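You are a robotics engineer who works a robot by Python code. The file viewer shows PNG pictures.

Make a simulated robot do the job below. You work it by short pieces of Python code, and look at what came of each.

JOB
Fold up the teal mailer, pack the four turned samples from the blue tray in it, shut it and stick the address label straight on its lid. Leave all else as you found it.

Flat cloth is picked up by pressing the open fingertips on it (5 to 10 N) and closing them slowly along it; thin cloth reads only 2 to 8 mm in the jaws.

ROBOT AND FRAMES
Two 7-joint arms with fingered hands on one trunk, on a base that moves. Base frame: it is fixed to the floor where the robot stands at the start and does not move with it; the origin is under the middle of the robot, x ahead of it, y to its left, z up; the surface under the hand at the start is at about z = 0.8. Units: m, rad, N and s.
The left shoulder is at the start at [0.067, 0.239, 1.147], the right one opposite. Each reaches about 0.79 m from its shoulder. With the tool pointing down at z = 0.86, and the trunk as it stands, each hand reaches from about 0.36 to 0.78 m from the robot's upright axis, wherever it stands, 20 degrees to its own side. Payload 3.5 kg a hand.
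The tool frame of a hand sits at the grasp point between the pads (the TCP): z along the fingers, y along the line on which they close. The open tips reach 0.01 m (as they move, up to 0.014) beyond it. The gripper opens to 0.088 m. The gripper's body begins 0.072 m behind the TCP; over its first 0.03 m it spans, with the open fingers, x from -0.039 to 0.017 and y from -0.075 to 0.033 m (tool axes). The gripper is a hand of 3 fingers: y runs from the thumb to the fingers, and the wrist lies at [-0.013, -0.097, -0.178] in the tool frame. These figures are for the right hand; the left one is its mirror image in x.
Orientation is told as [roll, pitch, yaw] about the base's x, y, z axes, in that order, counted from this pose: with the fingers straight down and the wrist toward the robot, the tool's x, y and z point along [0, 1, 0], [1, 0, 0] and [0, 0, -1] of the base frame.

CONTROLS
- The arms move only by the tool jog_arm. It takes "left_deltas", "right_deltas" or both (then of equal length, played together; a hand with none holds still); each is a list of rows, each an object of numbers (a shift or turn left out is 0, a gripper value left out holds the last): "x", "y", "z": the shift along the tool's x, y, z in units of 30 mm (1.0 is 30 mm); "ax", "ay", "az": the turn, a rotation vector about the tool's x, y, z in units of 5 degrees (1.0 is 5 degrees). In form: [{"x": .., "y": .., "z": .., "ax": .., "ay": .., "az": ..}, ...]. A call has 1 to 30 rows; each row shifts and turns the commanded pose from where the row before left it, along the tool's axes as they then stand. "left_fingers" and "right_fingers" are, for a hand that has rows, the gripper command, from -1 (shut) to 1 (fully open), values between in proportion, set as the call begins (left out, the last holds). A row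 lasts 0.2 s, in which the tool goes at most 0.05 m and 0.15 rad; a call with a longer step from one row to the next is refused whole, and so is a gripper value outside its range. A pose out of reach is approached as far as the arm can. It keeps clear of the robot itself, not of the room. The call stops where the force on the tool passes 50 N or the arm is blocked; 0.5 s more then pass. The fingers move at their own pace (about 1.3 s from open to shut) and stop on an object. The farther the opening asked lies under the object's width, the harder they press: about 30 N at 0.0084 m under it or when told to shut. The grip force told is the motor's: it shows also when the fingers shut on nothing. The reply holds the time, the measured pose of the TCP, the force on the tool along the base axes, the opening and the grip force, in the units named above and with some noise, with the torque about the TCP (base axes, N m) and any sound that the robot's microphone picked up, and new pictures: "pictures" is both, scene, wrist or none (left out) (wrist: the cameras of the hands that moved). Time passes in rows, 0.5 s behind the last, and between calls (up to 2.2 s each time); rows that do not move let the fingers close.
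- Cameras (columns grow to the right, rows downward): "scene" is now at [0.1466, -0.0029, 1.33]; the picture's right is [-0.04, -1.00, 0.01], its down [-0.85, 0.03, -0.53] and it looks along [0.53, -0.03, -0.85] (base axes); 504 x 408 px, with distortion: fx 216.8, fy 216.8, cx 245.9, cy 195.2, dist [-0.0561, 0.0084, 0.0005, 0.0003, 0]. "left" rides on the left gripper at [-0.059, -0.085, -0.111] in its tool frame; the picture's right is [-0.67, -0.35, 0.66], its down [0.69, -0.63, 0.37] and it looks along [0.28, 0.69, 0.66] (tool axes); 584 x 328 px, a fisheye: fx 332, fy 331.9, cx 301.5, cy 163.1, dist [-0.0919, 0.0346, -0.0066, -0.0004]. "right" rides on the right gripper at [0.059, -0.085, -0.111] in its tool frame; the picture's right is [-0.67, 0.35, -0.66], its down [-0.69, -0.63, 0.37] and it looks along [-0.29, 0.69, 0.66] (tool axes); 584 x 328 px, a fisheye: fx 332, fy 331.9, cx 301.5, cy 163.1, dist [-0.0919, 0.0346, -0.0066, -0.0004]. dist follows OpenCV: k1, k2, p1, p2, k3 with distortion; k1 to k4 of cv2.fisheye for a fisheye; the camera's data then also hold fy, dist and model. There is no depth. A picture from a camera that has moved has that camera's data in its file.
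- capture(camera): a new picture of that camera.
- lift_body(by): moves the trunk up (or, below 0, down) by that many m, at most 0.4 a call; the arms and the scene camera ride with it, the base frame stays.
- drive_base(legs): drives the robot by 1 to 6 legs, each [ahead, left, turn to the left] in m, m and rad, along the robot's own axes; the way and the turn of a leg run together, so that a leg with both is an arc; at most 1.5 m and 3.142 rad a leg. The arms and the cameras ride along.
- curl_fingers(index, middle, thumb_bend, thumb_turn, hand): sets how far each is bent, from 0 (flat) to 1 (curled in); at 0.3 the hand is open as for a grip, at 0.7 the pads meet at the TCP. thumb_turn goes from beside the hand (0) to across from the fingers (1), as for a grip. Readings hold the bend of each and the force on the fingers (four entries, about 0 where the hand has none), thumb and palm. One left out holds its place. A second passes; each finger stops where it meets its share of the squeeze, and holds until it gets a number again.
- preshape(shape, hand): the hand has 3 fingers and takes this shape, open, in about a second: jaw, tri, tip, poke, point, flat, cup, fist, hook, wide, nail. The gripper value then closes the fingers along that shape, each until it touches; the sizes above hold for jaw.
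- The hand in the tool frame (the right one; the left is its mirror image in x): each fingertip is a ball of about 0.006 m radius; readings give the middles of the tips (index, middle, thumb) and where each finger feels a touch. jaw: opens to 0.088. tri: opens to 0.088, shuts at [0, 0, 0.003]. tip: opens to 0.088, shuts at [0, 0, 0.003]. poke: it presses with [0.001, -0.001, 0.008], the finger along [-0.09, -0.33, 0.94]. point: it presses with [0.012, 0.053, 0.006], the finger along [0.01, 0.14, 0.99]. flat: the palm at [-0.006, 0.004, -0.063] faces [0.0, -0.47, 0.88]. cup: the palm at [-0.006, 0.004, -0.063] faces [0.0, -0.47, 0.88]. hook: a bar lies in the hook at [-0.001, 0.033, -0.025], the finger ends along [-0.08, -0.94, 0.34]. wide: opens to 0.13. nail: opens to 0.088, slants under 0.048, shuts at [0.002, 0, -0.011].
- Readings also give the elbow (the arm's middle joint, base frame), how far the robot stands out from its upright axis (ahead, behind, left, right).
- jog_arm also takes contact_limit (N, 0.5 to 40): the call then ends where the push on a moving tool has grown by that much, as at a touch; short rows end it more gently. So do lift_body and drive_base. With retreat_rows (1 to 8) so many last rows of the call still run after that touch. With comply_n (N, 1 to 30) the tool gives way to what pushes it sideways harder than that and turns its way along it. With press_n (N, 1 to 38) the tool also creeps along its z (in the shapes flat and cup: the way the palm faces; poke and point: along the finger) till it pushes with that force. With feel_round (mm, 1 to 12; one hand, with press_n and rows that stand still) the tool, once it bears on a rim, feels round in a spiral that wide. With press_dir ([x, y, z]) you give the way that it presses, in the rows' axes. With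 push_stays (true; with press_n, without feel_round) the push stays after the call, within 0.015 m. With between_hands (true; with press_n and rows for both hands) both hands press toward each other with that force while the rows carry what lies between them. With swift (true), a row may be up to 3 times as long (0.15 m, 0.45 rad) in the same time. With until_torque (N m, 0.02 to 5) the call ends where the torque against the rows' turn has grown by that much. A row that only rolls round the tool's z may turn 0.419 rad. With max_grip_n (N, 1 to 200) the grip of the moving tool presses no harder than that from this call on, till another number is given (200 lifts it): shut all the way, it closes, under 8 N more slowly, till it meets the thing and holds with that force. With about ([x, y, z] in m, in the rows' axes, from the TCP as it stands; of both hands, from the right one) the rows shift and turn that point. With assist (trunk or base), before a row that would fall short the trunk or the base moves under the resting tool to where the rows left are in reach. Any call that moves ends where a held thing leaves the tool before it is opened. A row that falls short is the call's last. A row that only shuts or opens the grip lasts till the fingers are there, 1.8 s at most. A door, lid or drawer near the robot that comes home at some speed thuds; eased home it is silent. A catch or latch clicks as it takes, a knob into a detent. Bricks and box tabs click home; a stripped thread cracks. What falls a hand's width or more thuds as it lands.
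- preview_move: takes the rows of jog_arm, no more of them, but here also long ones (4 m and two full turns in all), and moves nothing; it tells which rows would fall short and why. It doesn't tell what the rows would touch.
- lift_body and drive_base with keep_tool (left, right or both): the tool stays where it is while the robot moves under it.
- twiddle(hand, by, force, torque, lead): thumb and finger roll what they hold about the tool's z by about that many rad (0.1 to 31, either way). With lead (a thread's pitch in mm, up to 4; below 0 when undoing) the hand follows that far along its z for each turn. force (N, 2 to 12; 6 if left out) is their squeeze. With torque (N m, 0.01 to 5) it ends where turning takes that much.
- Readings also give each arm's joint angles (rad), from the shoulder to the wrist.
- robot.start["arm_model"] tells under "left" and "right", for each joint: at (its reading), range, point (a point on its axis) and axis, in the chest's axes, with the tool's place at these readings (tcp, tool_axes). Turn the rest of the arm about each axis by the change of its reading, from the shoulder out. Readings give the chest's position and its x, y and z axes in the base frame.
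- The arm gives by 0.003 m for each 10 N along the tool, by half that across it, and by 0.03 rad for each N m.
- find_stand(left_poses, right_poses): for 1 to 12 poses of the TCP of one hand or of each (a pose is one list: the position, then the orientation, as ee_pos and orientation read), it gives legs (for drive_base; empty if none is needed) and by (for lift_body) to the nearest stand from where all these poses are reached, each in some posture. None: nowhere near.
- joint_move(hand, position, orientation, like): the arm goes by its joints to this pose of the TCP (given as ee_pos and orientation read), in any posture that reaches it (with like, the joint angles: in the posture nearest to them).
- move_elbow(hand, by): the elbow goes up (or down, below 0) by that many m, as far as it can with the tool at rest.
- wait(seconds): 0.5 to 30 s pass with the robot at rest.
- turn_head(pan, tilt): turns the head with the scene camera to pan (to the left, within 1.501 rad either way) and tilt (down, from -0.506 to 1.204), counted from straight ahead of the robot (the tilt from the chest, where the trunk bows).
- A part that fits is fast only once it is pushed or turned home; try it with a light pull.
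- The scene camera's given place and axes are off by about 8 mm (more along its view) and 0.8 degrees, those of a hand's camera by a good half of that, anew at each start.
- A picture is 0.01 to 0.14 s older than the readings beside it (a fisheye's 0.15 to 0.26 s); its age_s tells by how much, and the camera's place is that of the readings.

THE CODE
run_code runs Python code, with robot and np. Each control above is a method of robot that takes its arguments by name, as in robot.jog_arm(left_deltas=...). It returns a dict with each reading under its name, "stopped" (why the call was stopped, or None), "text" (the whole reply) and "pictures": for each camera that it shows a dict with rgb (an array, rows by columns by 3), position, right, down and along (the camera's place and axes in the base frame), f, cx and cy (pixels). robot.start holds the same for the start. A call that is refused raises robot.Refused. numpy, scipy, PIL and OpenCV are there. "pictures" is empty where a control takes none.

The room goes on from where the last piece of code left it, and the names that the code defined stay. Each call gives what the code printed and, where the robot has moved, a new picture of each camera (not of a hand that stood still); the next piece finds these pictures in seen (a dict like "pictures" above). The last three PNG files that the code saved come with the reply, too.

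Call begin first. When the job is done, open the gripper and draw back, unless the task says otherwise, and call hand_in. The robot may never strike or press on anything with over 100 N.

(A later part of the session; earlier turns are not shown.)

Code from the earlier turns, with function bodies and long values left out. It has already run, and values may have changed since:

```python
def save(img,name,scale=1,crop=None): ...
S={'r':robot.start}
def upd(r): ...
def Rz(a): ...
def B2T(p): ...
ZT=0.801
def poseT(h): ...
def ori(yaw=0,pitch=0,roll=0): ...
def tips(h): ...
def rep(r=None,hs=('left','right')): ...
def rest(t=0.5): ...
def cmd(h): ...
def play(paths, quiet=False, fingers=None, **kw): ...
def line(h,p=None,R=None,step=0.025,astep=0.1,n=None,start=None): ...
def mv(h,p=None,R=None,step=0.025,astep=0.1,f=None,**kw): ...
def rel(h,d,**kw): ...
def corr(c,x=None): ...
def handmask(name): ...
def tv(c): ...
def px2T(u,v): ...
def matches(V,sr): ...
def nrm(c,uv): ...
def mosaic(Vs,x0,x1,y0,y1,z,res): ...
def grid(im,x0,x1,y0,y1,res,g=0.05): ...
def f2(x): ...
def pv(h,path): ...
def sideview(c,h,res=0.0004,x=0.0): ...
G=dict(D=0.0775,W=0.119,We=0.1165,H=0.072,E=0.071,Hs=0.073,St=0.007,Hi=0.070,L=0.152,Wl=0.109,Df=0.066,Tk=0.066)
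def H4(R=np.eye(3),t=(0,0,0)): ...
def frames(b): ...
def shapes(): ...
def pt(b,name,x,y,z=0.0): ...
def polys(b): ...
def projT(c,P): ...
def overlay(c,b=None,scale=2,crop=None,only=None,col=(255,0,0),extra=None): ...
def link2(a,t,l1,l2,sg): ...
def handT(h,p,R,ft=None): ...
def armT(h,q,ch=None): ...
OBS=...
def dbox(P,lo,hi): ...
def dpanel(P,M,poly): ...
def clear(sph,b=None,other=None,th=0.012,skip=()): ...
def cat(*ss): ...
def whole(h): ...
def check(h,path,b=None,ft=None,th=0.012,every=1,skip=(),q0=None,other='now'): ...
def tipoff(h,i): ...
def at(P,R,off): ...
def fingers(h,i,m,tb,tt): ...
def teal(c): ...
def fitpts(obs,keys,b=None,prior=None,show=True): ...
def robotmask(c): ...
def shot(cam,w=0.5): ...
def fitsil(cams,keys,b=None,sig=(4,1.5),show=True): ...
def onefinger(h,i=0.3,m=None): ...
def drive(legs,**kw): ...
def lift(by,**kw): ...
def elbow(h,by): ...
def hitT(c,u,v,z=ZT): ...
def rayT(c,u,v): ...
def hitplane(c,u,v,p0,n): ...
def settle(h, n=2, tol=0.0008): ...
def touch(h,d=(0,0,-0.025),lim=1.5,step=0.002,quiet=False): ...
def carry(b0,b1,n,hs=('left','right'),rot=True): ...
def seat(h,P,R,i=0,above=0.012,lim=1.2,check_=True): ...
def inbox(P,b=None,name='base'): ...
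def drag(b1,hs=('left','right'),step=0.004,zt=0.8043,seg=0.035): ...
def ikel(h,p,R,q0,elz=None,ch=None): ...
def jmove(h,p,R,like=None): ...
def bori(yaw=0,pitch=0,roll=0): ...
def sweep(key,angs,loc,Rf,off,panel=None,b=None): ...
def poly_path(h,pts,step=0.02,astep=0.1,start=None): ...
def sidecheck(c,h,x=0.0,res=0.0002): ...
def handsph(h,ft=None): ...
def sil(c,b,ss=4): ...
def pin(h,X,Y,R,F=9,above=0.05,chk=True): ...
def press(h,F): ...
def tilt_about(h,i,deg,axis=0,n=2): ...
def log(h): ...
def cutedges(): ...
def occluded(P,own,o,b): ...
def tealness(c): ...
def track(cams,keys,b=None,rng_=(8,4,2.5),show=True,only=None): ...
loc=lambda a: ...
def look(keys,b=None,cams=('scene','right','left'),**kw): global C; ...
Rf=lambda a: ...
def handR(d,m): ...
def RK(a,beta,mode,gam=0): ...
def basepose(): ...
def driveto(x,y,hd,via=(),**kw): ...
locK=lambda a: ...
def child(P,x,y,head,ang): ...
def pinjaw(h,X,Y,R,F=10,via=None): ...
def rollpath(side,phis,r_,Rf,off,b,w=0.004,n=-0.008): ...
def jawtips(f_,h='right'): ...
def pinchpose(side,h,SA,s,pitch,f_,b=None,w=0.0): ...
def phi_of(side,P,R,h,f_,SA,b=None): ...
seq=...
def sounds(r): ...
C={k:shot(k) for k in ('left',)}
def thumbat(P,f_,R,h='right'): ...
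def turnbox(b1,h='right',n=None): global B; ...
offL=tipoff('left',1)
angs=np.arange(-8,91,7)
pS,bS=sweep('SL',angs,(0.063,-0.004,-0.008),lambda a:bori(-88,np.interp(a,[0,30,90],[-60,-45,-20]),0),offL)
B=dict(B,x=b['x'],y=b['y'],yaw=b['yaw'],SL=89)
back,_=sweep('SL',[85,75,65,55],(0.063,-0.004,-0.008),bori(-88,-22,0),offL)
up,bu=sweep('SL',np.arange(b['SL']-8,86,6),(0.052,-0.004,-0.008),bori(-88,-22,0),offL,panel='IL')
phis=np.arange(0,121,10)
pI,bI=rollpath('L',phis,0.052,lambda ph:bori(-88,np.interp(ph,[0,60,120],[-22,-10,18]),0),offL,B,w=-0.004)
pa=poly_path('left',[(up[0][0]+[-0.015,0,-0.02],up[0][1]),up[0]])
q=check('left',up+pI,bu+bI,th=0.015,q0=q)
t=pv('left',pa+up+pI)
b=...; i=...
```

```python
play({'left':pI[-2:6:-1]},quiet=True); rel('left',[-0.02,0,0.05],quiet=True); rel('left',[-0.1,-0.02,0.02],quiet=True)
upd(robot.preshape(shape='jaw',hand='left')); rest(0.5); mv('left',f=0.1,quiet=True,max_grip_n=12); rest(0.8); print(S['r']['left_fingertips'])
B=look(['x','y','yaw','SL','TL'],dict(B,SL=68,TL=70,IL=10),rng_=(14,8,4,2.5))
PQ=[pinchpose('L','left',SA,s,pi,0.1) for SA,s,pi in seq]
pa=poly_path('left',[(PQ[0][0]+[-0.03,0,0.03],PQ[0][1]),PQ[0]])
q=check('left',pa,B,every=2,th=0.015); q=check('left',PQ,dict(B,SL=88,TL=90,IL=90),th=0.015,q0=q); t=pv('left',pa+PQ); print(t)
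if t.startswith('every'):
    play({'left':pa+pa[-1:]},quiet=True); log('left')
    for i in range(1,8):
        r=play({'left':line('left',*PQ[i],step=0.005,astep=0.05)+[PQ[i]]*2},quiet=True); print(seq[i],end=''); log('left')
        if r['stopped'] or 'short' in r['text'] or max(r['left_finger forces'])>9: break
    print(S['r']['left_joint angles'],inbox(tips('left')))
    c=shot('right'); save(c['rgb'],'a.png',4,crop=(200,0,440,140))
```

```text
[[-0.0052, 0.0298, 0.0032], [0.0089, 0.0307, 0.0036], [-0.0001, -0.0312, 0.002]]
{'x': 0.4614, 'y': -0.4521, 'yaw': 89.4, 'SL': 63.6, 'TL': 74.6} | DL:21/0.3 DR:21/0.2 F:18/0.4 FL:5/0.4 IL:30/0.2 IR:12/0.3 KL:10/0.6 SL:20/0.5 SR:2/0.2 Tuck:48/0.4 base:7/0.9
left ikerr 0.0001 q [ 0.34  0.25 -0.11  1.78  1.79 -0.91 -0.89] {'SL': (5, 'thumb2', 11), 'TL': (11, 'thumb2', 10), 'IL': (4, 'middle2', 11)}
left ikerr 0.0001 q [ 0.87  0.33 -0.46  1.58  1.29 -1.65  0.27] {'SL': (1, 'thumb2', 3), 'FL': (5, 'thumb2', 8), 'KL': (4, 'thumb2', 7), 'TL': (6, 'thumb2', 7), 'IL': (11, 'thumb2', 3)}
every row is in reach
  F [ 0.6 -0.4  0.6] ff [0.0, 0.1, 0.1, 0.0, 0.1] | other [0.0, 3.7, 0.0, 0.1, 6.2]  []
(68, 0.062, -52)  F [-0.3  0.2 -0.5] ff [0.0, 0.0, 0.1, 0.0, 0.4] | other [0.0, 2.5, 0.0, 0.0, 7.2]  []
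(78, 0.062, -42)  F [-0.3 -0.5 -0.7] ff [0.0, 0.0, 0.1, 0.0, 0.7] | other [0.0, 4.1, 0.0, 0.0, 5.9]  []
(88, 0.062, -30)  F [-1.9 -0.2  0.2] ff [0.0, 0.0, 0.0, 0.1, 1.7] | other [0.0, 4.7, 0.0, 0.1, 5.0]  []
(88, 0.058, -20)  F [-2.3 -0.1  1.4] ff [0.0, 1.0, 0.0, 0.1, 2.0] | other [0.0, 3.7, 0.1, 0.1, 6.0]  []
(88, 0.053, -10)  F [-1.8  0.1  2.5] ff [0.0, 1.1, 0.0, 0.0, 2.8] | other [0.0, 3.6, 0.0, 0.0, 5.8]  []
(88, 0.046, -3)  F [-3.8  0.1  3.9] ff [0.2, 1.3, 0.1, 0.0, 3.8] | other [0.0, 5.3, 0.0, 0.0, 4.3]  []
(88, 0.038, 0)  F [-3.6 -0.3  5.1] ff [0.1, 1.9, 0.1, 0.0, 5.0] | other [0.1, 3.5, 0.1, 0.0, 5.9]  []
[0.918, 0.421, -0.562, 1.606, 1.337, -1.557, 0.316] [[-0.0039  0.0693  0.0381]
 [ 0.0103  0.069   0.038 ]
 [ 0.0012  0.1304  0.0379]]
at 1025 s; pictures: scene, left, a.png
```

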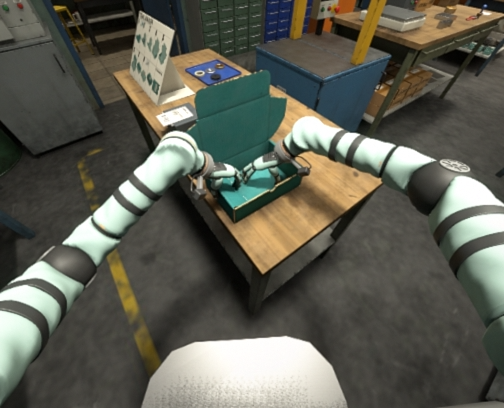

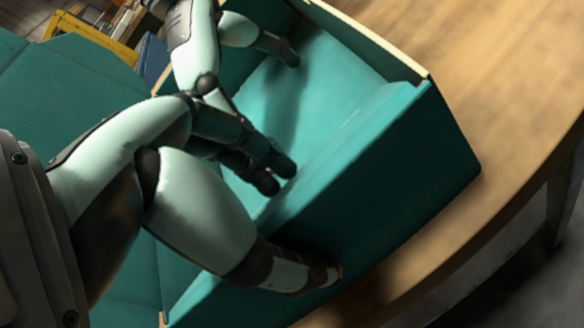

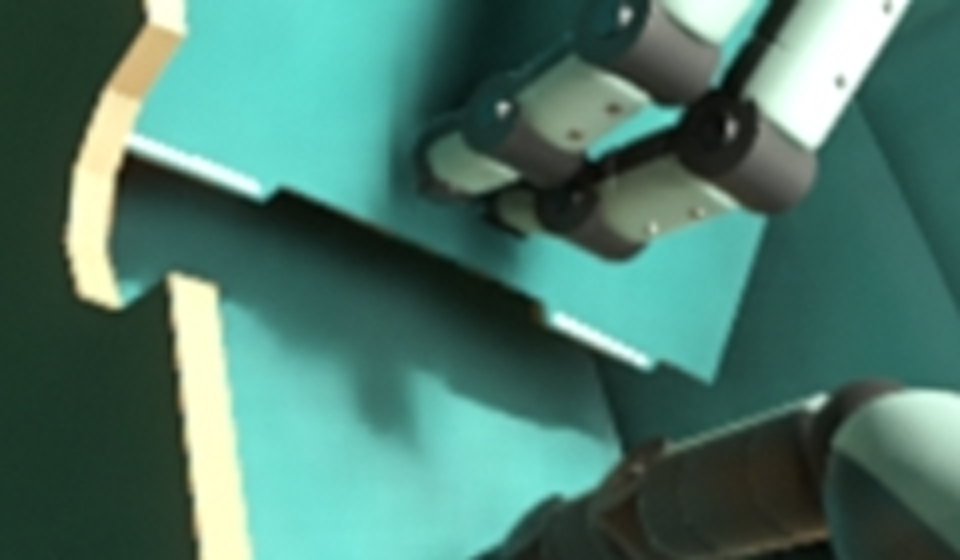

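```python
ey=frames(B)['base'][:3,1]; R=cmd('left')[1]
def TP(z,out=0.0): return pt(B,'base',0.001,0.1315+out,z)
for f_,z,o in ((0.1,0.038,0),(-0.05,0.034,0),(-0.18,0.029,0),(-0.25,0.023,0),(-0.25,0.017,0),(-0.4,0.017,0),(-0.55,0.0175,0)):
    P=thumbat(TP(z,o),f_,R,'left')
    r=play({'left':line('left',*P,n=3)+[P]*2},fingers={'left':f_},quiet=True,max_grip_n=12); print(f_,z,r['left_opening'],r['left_gripper_force'],end=''); log('left')
    if r['stopped'] or 'short' in r['text']: break
print(inbox(tips('left')))
c=shot('right'); save(c['rgb'],'a.png',4,crop=(200,0,440,140))
```

```text
0.1 0.038 0.0469 0.0  F [-3.7 -0.1  2.7] ff [0.3, 1.4, 0.0, 0.1, 5.0] | other [0.0, 3.8, 0.0, 0.0, 5.3]  []
-0.05 0.034 0.0399 1.8  F [-1.7 -0.2  3.1] ff [0.8, 0.6, 0.0, 0.1, 2.4] | other [0.0, 4.1, 0.0, 0.0, 5.6]  []
-0.18 0.029 0.0356 1.1  F [-1.4  0.8  2.2] ff [0.8, 0.7, 0.0, 0.0, 1.4] | other [0.0, 4.1, 0.0, 0.0, 5.5]  []
-0.25 0.023 0.0328 1.0  F [-1.4 -0.4  2.6] ff [0.8, 0.5, 0.0, 0.1, 2.1] | other [0.1, 4.9, 0.0, 0.0, 5.0]  []
-0.25 0.017 0.032 1.2  F [-1.4 -0.1  1.8] ff [0.9, 0.4, 0.1, 0.0, 2.6] | other [0.1, 4.3, 0.0, 0.0, 4.9]  []
-0.4 0.017 0.0273 4.2  F [-0.8  0.4  0.9] ff [2.3, 1.0, 0.0, 0.0, 4.6] | other [0.1, 4.8, 0.1, 0.0, 4.5]  []
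-0.55 0.0175 0.0263 12.0  F [3.1 1.8 1.3] ff [7.2, 4.2, 0.0, 0.0, 8.3] | other [0.0, 5.3, 0.0, 0.1, 4.4]  []
[[-0.0045  0.0973  0.0138]
 [ 0.0109  0.096   0.0143]
 [ 0.0003  0.1314  0.0155]]
at 1038 s; pictures: scene, left, a.png
```

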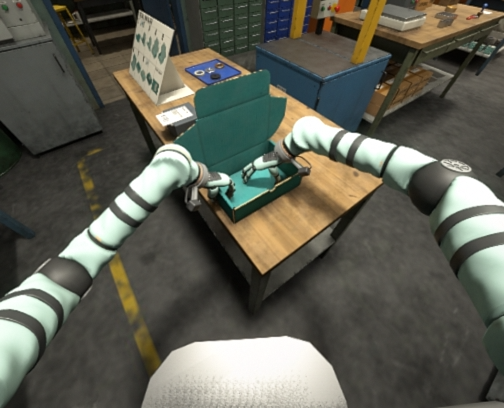

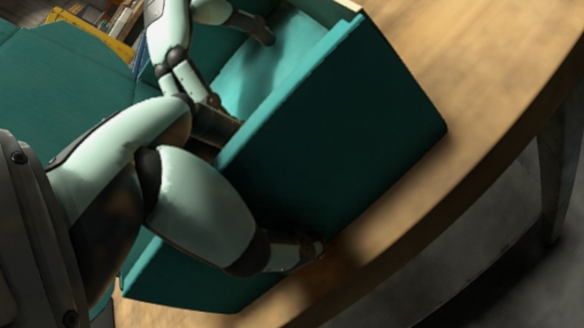

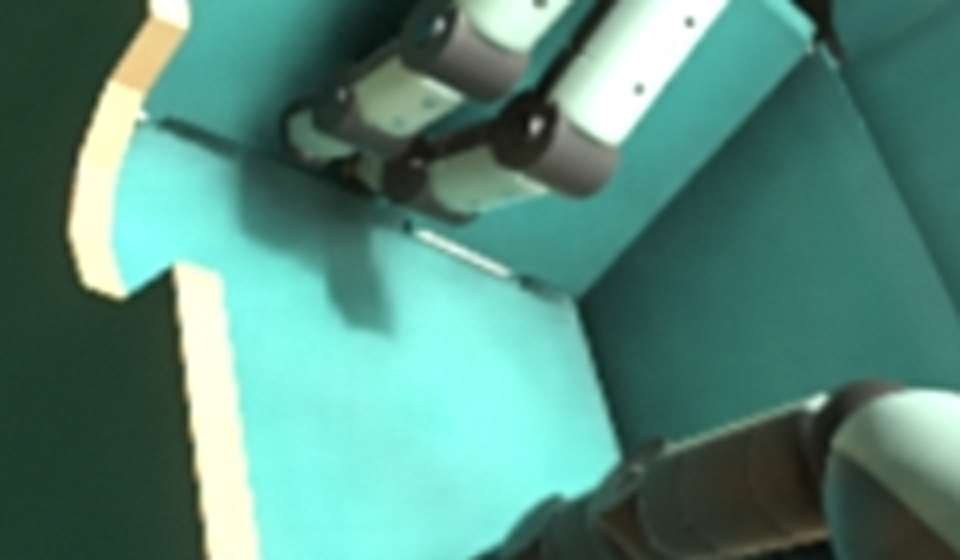

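```python
p,R=cmd('left'); p=p+[0,0,0.0015]
for g in (14,16,18,20,22,24):
    r=play({'left':[(p,R)]*5},fingers={'left':-1},quiet=True,max_grip_n=g); T_=inbox(tips('left')); d=T_[2,1]-T_[:2,1].mean(); print(g,round(d,4),r['left_opening'],r['left_gripper_force'],end=''); log('left')
    if 'click' in r['text'] or d<0.0195: break
    Fy=B2T(r['left_contact_force'])@ey; p=p+ey*np.clip(Fy*0.0005,-0.002,0.002)
print(inbox(tips('left')))
c=shot('right'); save(c['rgb'],'a.png',4,crop=(200,0,440,140))
```

```text
14 0.0348 0.0242 13.8  F [3.  0.9 0. ] ff [7.5, 4.1, 0.1, 0.0, 9.3] | other [0.0, 7.7, 0.1, 0.0, 2.9]  []
16 0.0324 0.0222 16.1  F [-1.   0.2 -0.8] ff [6.3, 4.2, 0.1, 0.1, 13.4] | other [0.0, 6.0, 0.0, 0.0, 3.8]  []
18 0.0306 0.0215 18.3  F [-2.   0.4 -0.8] ff [6.7, 3.8, 0.0, 0.1, 13.8] | other [0.0, 6.4, 0.0, 0.0, 3.5]  []
20 0.0271 0.0175 20.2  F [-2.  -0.2  0.3] ff [8.6, 4.2, 0.0, 0.1, 15.2] | other [0.0, 6.6, 0.0, 0.0, 3.3]  []
22 0.0166 0.0099 22.5  F [-3.6  0.4  0.3] ff [8.3, 4.8, 0.0, 0.0, 17.2] | other [0.0, 4.7, 0.0, 0.0, 5.5]  []
[[-0.0032  0.1088  0.014 ]
 [ 0.0112  0.108   0.0159]
 [ 0.0027  0.125   0.016 ]]
at 1046 s; pictures: scene, left, a.png
```

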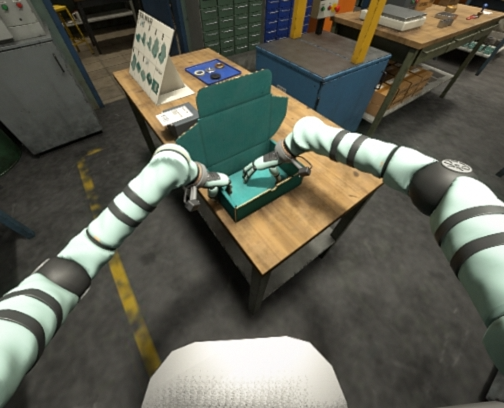

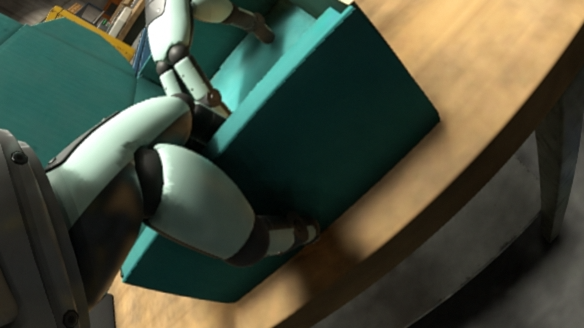

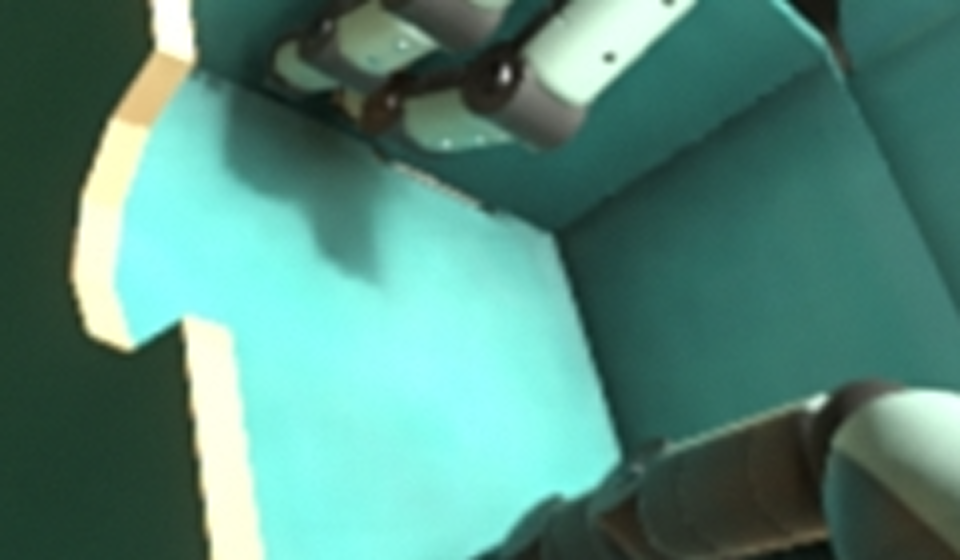

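```python
p,R=cmd('left')
r=play({'left':[(p,R)]*5},fingers={'left':-0.45},quiet=True); print(r['left_opening'],sounds(r),end=''); log('left')
c=shot('right'); save(c['rgb'],'a.png',4,crop=(200,0,440,140))
r=rel('left',[0,0,0.085],step=0.012,quiet=True); print(sounds(r)); rel('left',[-0.06,-0.03,0.04],quiet=True)
rel('right',[0,0,0.03],step=0.01,quiet=True); rel('right',[0,-0.02,0.11],quiet=True)
B=look(['x','y','yaw','K','F','Lid'],dict(B,SL=90,TL=90,IL=90,KL=90,FL=90),rng_=(10,6,4,2.5))
save(overlay(C['scene'],B,scale=4,crop=(130,50,360,250)),'b.png')
```

```text
0.0238 ['heard: click, click, click, click']  F [ 0.4 -0.   0.3] ff [0.1, 0.1, 0.0, 0.0, 0.0] | other [0.0, 5.9, 0.0, 0.0, 4.3]  ['heard: click, click, click, click']
[]
{'x': 0.4609, 'y': -0.4523, 'yaw': 88.4, 'K': 92.6, 'F': 86.7, 'Lid': -5.8} | DL:24/0.4 F:40/0.5 FL:9/0.5 IL:13/0.5 IR:28/0.3 KL:2/0.4 KR:1/0.2 SL:16/0.2 SR:1/1.1 Tuck:52/0.7 base:15/0.1
at 1058 s; pictures: scene, right, left, a.png, b.png
```

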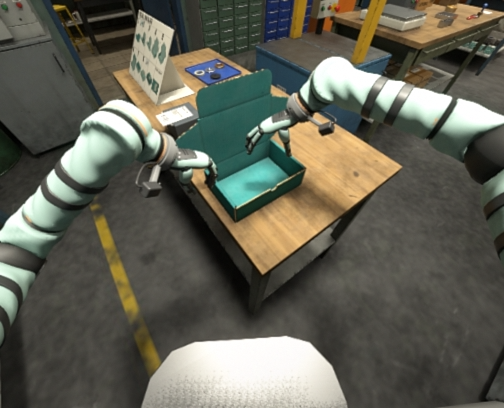

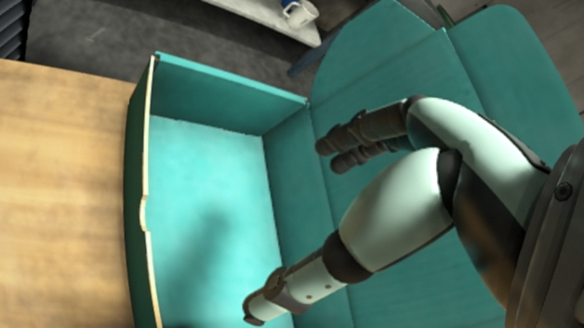

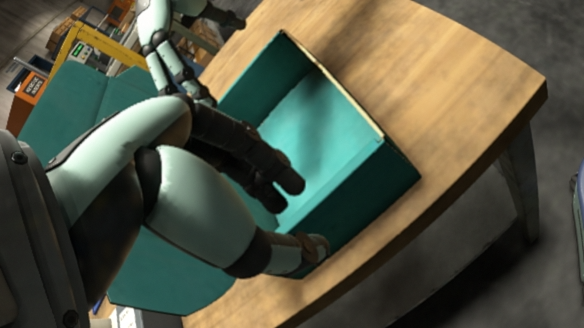

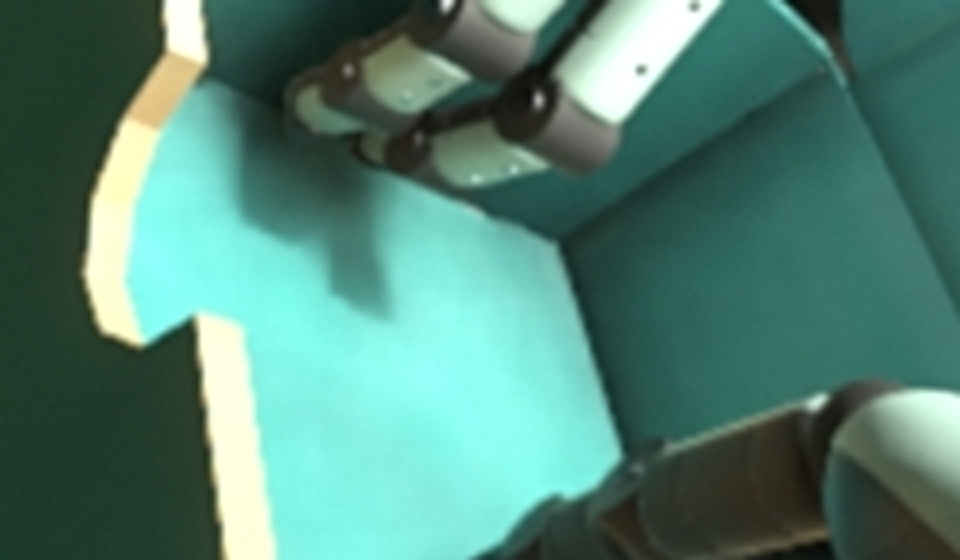

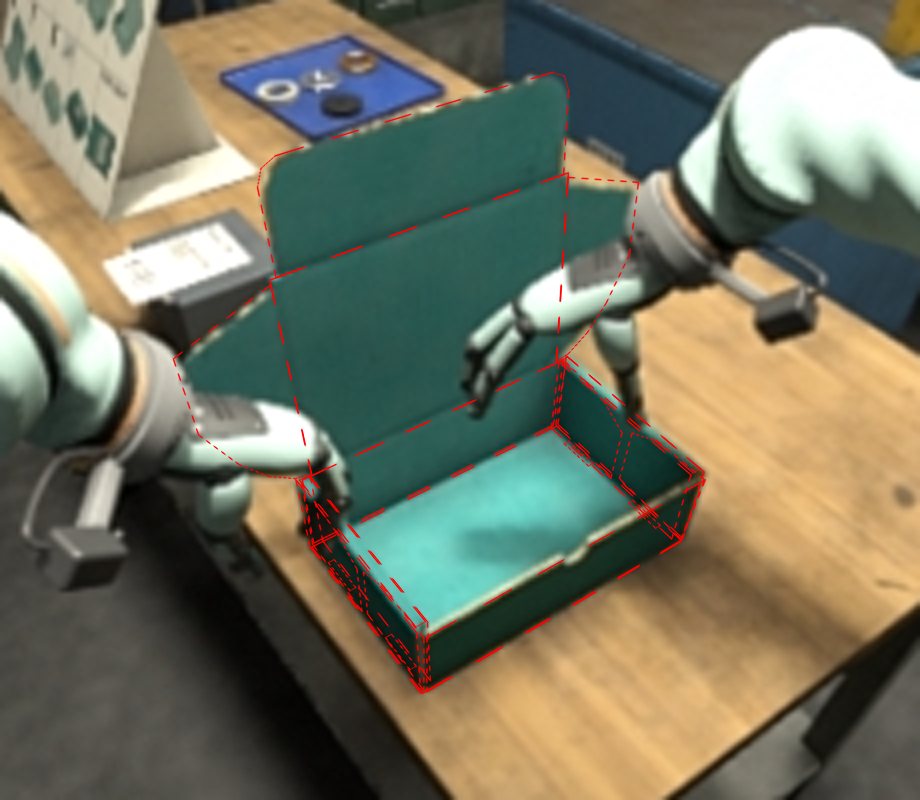

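```python
B=dict(B,K=89,Lid=-1)
mv('left',[0.10,-0.48,1.05],ori(20,0,0),quiet=True)
Rk=bori(29,0,0); Pk=pt(B,'base',-0.008,-0.1145); Pk[2]=ZT+0.056
pa=poly_path('right',[(Pk+[0,0,0.06],Rk),(Pk,Rk)])
q=check('right',pa,B,every=2,th=0.02); print(pv('right',pa))
play({'right':line('right',Pk+[0,0,0.05],Rk)},quiet=True)
B=look(['x','y','yaw'],B,cams=('scene','right'))
Rk=bori(29,0,0); Pk=pt(B,'base',-0.008,-0.1145); Pk[2]=ZT+0.056
mv('right',Pk+[0,0,0.04],Rk,quiet=True); r=mv('right',Pk,Rk,step=0.005,contact_limit=3); print(inbox(tips('right')))
if not r['stopped']:
    mv('right',None,bori(19,0,0),astep=0.03,quiet=True); log('right')
    turnbox(dict(B,x=0.49,y=-0.43,yaw=60))
```

```text
right ikerr 0.0 q [ 1.41  0.82 -1.29  1.05  2.22 -0.99 -0.47] {'SR': (7, 'thumb2', 8), 'TR': (7, 'middle2', 8), 'IR': (5, 'middle2', 8), 'FR': (10, 'thumb2', 8), 'KR': (12, 'middle2', 8)}
every row is in reach
{'x': 0.4627, 'y': -0.4528, 'yaw': 89.7} | DL:13/0.6 DR:8/0.3 F:39/0.4 FL:4/0.8 FR:1/2.6 IL:10/0.5 IR:15/0.4 SL:10/0.8 SR:1/0.2 Tuck:34/0.4 base:10/0.1
t=1065.8 stop=None
 right: p=[ 0.5766 -0.4603  0.8561] ypr=[118.9   0.2   0.1] F=[-0.6  0.3  0. ] ff=[0.1, 0.0, 0.0, 0.0, 0.1, 0.0] open=0.0852 g=0.0
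[[ 0.0336 -0.0855  0.0517]
 [ 0.0412 -0.0979  0.0499]
 [-0.0507 -0.1377  0.053 ]]
  F [-1.4 -0.5  0.2] ff [0.0, 0.1, 0.0, 0.0, 0.4] | other [0.1, 0.1, 0.1, 0.0, 0.1]  []
  F [ 0.1 -0.7  0.2] ff [0.0, 0.4, 0.0, 0.1, 0.8] | other [0.0, 0.0, 0.0, 0.1, 0.0]  []
{'x': 0.4889, 'y': -0.4332, 'yaw': 60.5} | DL:16/0.5 DR:11/0.4 F:31/0.5 IR:16/0.3 Tuck:22/0.4 base:3/0.1
[[0.038, -0.091, 0.051], [0.043, -0.104, 0.048], [-0.055, -0.128, 0.052]]
at 1072 s; pictures: scene, right, left
```

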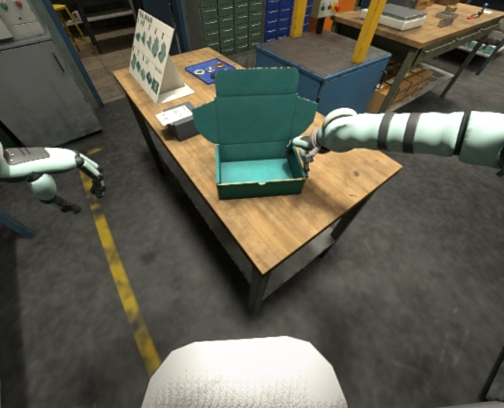

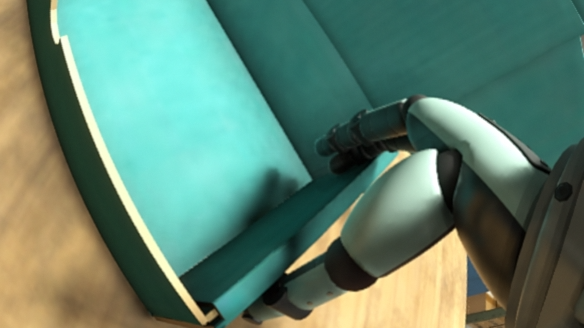

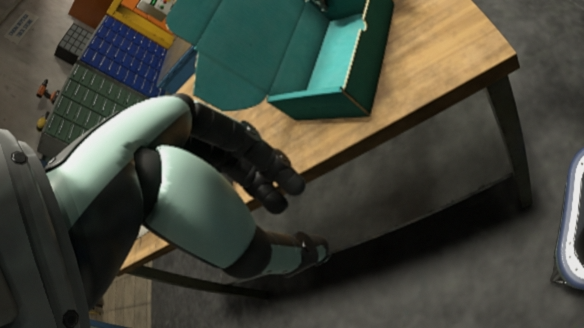

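```python
print(B)
print(basepose())
print(G)
rep()
```

```text
{'x': 0.48890530942278265, 'y': -0.43323578252255573, 'z': 0.8024, 'yaw': 60.50395800511611, 'pitch': 0, 'roll': 0, 'F': 86.74498452719962, 'K': 89, 'FL': 90, 'FR': 90, 'KL': 90, 'KR': 90, 'SL': 90, 'SR': 90, 'TL': 90, 'TR': 90, 'IL': 90, 'IR': 90, 'Lid': -1, 'DL': 0, 'DR': 0, 'Tuck': 0}
(np.float64(0.08787744408724027), np.float64(-0.9163731798894454), 0.9929999999999999)
{'D': 0.0775, 'W': 0.119, 'We': 0.1165, 'H': 0.072, 'E': 0.073, 'Hs': 0.073, 'St': 0.007, 'Hi': 0.07, 'L': 0.152, 'Wl': 0.109, 'Df': 0.066, 'Tk': 0.066, 'h': 0.0014}
t=1072.3 stop=None
 left: p=[ 0.0991 -0.4794  1.0483] ypr=[19.8  0.1 -0.1] F=[ 0.3  0.2 -1.1] ff=[0.0, 0.0, 0.0, 0.0, 0.0, 0.0] open=0.024 g=0.0
 right: p=[ 0.5827 -0.4942  0.8551] ypr=[79.4 -0.1 -0.1] F=[ 0.2 -0.7  0.2] ff=[0.0, 0.5, 0.0, 0.0, 0.6, 0.1] open=0.0852 g=0.0
  !right_touch: [-, [-0.0143, 0.0484, 0.0046], [0.0079, -0.0417, -0.0179]]
at 1072 s; pictures: none, as the robot has not moved
```

```python
b1=dict(B,x=0.53,y=-0.41,yaw=30)
print(pv('right',carry(B,b1,25,('right',))['right']))
c=shot('scene',0); overlay(c,B,2)
```

```text
every row is in reach
at 1072 s; pictures: scene
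```

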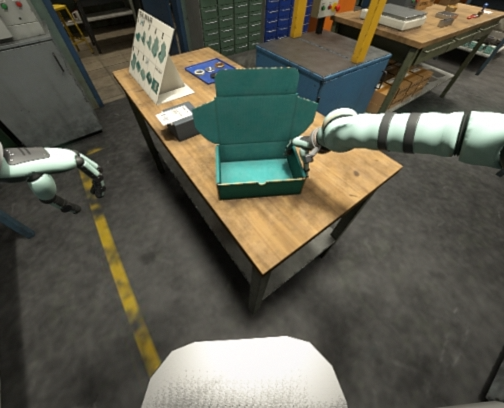

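```python
turnbox(dict(B,x=0.53,y=-0.41,yaw=30))
print({k:round(B[k],3) for k in ('x','y','yaw')})
b1=dict(B,x=0.57,y=-0.38,yaw=0)
print(pv('right',carry(B,b1,25,('right',))['right']))
save(overlay(C['scene'],B,3,(150,40,400,260)),'o1')
```

```text
F [-0.7  0.1  1.7] ff [0.1, 0.5, 0.0, 0.0, 0.4] | other [0.0, 0.0, 0.1, 0.1, 0.0]  []
{'x': 0.5237, 'y': -0.4118, 'yaw': 27.3} | DL:16/0.2 DR:1/0.1 F:24/0.4 IL:9/0.5 IR:6/0.4 Tuck:30/0.3 base:6/0.2
[[0.048, -0.092, 0.052], [0.054, -0.105, 0.05], [-0.038, -0.131, 0.052]]
{'x': 0.524, 'y': -0.412, 'yaw': 27.291}
every row is in reach
Traceback (most recent call last):
  File "code106", line 5, in <module>
    save(overlay(C['scene'],B,3,(150,40,400,260)),'o1')
    ~~~~^^^^^^^^^^^^^^^^^^^^^^^^^^^^^^^^^^^^^^^^^^^^^^^
  File "code1", line 14, in save
    Image.fromarray(a).save(name)
    ~~~~~~~~~~~~~~~~~~~~~~~^^^^^^
ValueError: unknown file extension:
at 1078 s; pictures: scene, right
```

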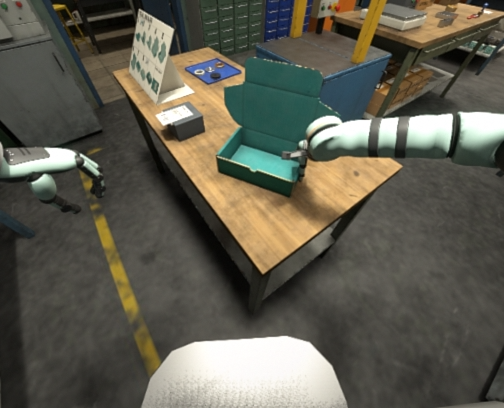

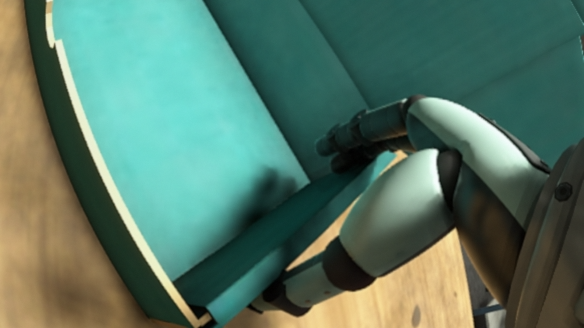

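```python
turnbox(dict(B,x=0.565,y=-0.38,yaw=0))
print({k:round(B[k],3) for k in ('x','y','yaw')})
save(overlay(C['scene'],B,3,(150,40,400,260)),'o1.png')
save(overlay(C['right'],B,1.5),'o2.png')
```

```text
F [-1.1  0.4 -0.5] ff [0.1, 0.7, 0.0, 0.0, 0.3] | other [0.0, 0.0, 0.0, 0.1, 0.0]  []
{'x': 0.5643, 'y': -0.3817, 'yaw': 1.0} | DL:23/0.2 F:21/0.4 FR:8/0.5 IL:7/0.4 IR:11/0.1 KR:9/0.3 SR:8/1.1 Tuck:28/0.6 base:5/0.4
[[0.047, -0.091, 0.053], [0.053, -0.105, 0.052], [-0.04, -0.128, 0.053]]
{'x': 0.564, 'y': -0.382, 'yaw': 1.038}
at 1085 s; pictures: scene, right, o1.png, o2.png
```

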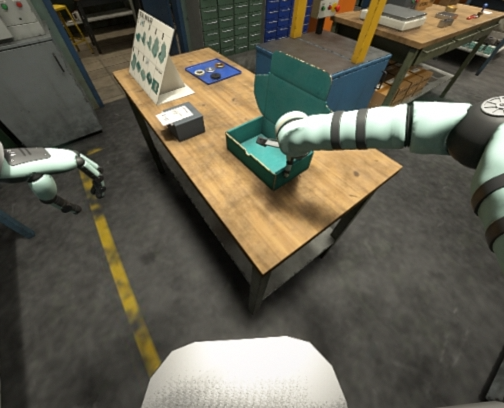

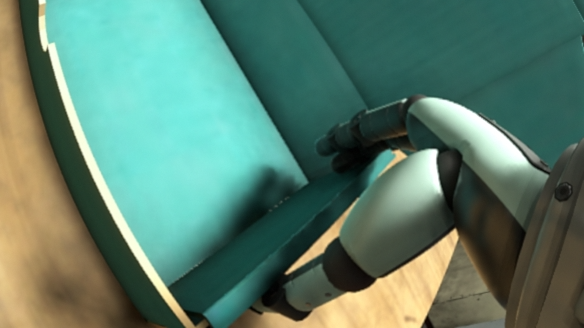

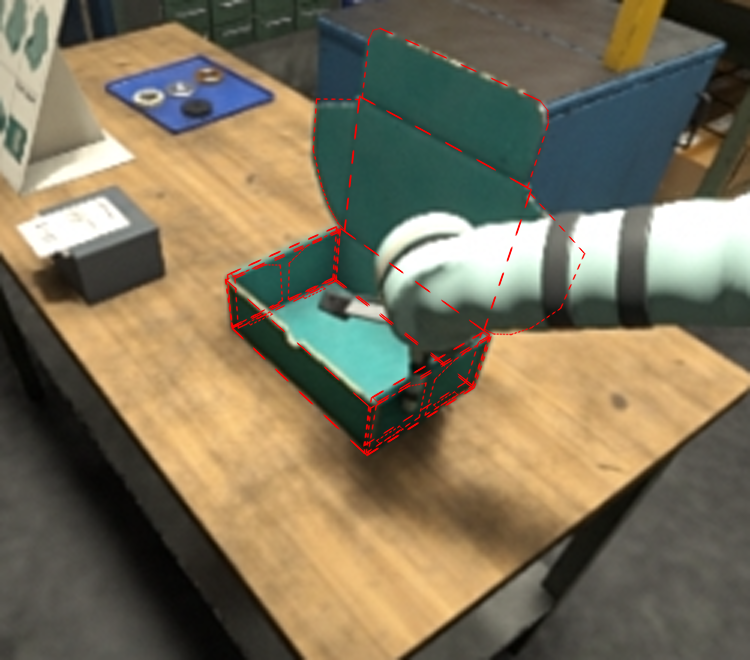

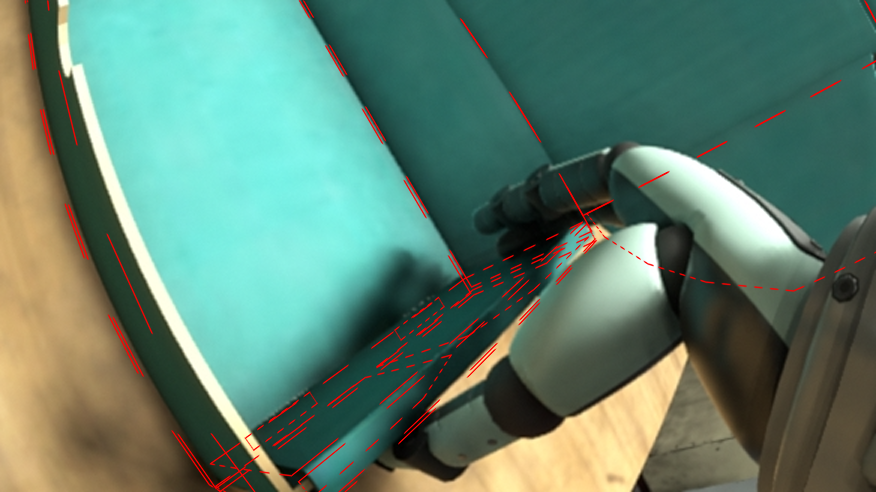

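```python
mv('right',None,bori(29,0,0),astep=0.05)
rel('right',(0,0,0.07),step=0.01)
pl=poly_path('right',[(np.array([0.47,-0.56,1.0]),ori(40,0,0)),(np.array([0.40,-0.72,1.05]),ori(57,0,0))])
check('right',pl,B,every=2); print(pv('right',pl))
print(S['r']['right_joint angles'],S['r']['left_joint angles'])
```

```text
t=1087.4 stop=None
 right: p=[ 0.5713 -0.4943  0.8587] ypr=[30.  -0.1 -0. ] F=[ 0.3 -0.8  0.8] ff=[0.0, 0.1, 0.0, 0.1, 0.0, 0.0] open=0.0807 g=0.0
t=1089.3 stop=None
 right: p=[ 0.5701 -0.496   0.9274] ypr=[30.  -0.1 -0. ] F=[-0.4  0.   0.7] ff=[0.0, 0.0, 0.0, 0.1, 0.0, 0.1] open=0.0807 g=0.0
right ikerr 0.0357 q [ 2.95  1.12 -2.38  2.49  1.93 -1.01  1.91] {}
right hand would fall short: row 15, 16, 17, 18 (row 15: joint 4 at its end (1 is at the shoulder); short by 0.006 m and 0.017 rad; the last pose is in reach with the trunk moved by -0.05 m; with assist the robot looks for a place from which the rows are in reach)
[1.791, 0.906, -1.677, 1.607, 1.524, -1.496, 2.145] [0.656, 1.337, 0.086, 2.44, 2.138, -1.803, 1.038]
at 1090 s; pictures: scene, right
```

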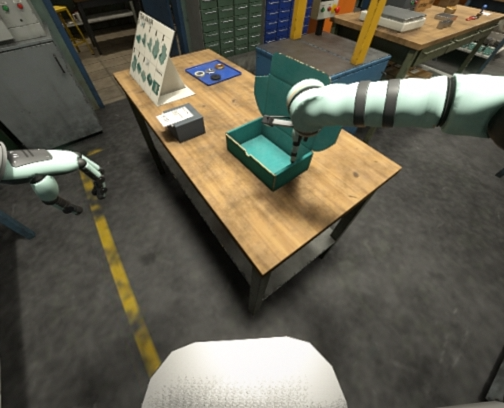

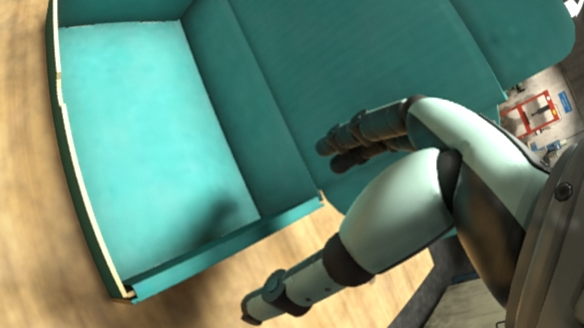

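```python
def R2T(a,l,z):
    x,y,hd=basepose(); v=Rz(hd)@np.array([a,l,0]); return np.array([x+v[0],y+v[1],z])
hd=np.degrees(basepose()[2])
pl=poly_path('right',[(np.array([0.52,-0.56,1.0]),ori(45,0,0)),(R2T(0.44,-0.2,1.05),ori(hd+30,0,0))])
check('right',pl,B,every=2); t=pv('right',pl); print(t)
if 'every row' in t: play({'right':pl})
print(S['r']['right_joint angles'],B2T(S['r']['right_elbow']),B2T(S['r']['left_elbow']))
print(S['r']['text'])
print(OBS)
```

```text
right ikerr 0.0 q [ 1.85  1.62 -1.42  2.3   1.84 -1.11  0.98] {}
every row is in reach
t=1095.6 stop=None
 right: p=[ 0.4956 -0.6565  1.0499] ypr=[87.  -0.2 -0.1] F=[-0.7  0.8  0.7] ff=[0.0, 0.0, 0.1, 0.1, 0.0, 0.0] open=0.0807 g=0.1
[1.834, 1.625, -1.388, 2.306, 1.847, -1.127, 0.972] [ 0.612  -1.0242  1.2389] [-0.2471 -0.4801  1.0848]
time_s: 1095.6
left_ee_pos: [0.228, -0.4331, 1.0482]
left_orientation: [-0.002, 0.002, 0.625]
left_contact_force: [-0.1, -0.4, -0.1]
left_wrist_torque: [0.04, 0.02, 0.0]
left_opening: 0.024
left_gripper_force: 0.2
left_shape: jaw
left_bend: [0.6, 0.6, 0.6, 1.0]
left_finger forces: [0.0, 0.0, 0.1, 0.0, 0.0, 0.1]
left_fingertips: [[-0.0055, 0.0177, 0.0029], [0.0089, 0.0184, 0.0031], [-0.0001, -0.0187, 0.0033]]
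left_joint angles: [0.658, 1.335, 0.082, 2.438, 2.136, -1.803, 1.038]
left_elbow: [-0.1048, -0.5297, 1.0848]
right_ee_pos: [0.6577, -0.494, 1.0499]
right_orientation: [-0.002, -0.004, 1.799]
right_contact_force: [-0.9, 0.6, 0.7]
right_wrist_torque: [-0.02, -0.01, 0.04]
right_opening: 0.0807
right_gripper_force: 0.1
right_shape: jaw
right_bend: [0.32, 0.3, 0.34, 0.97]
right_finger forces: [0.0, 0.0, 0.1, 0.1, 0.0, 0.0]
right_fingertips: [[0.005, 0.0493, 0.0019], [-0.0092, 0.0497, 0.0028], [0.0001, -0.0507, 0.0011]]
right_joint angles: [1.834, 1.625, -1.388, 2.306, 1.847, -1.127, 0.972]
right_elbow: [0.8712, -0.8152, 1.2389]
right joints allow a turn about the tool's z of: [2.094, -1.396]
trunk travel left (down, up): [-0.204, 0.251]
robot x, y, heading: [0.3377, -0.8564, 1.273]
stands out: [0.503, 0.263, 0.592, 0.566]
chest position: [0.3448, -0.8348, 1.127]
chest axes: [[0.2893, 0.9426, -0.1671], [-0.956, 0.2933, -0.0003], [0.0487, 0.1598, 0.9859]]
head pan, tilt: [-0.049, 0.75]
{'disp': ([0.365, -0.135, 0.801], [0.475, -0.012, 0.878]), 'label': ([0.33, -0.11, 0.872], [0.45, -0.03, 0.88]), 'card1': ([0.39, 0.17, 0.801], [0.59, 0.6, 0.88]), 'card2': ([0.44, 0.168, 0.88], [0.565, 0.61, 0.97]), 'card3': ([0.49, 0.168, 0.97], [0.565, 0.61, 1.065]), 'tray': ([0.66, 0.2, 0.801], [0.9, 0.5, 0.825]), 'table': ([0.315, -0.681, 0.766], [0.932, 0.66, 0.801])}
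at 1096 s; pictures: scene, right
```

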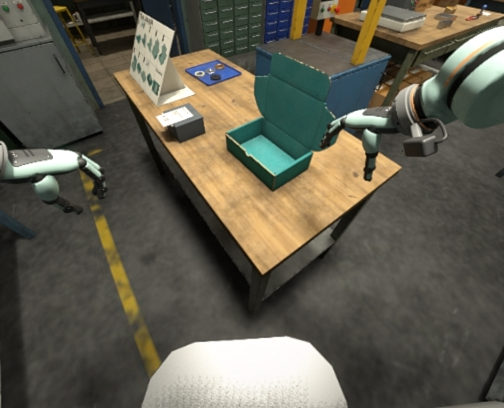

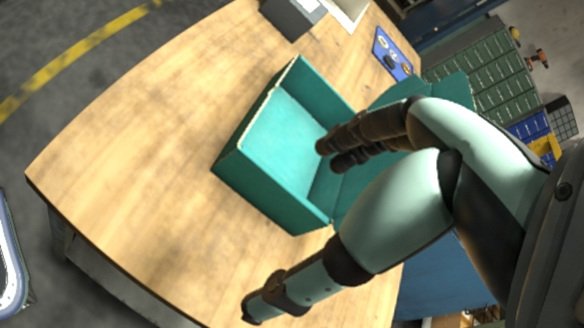

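```python
x,y,_=basepose()
r=driveto(-0.12,0.0,0,via=[(x,y,0),(-0.12,y,0)])
upd(robot.turn_head(pan=0.6,tilt=0.55))
c=shot('scene'); save(c['rgb'],'a.png',2)
upd(robot.turn_head(pan=1.2,tilt=0.65))
c2=shot('scene'); save(c2['rgb'],'b.png',2)
print(basepose())
```

```text
base [-0.1254  0.0149] 0.5 None
(np.float64(-0.12387510970778914), np.float64(0.014290108288015187), -0.0020000000000000018)
at 1112 s; pictures: scene, right, left, a.png, b.png
```

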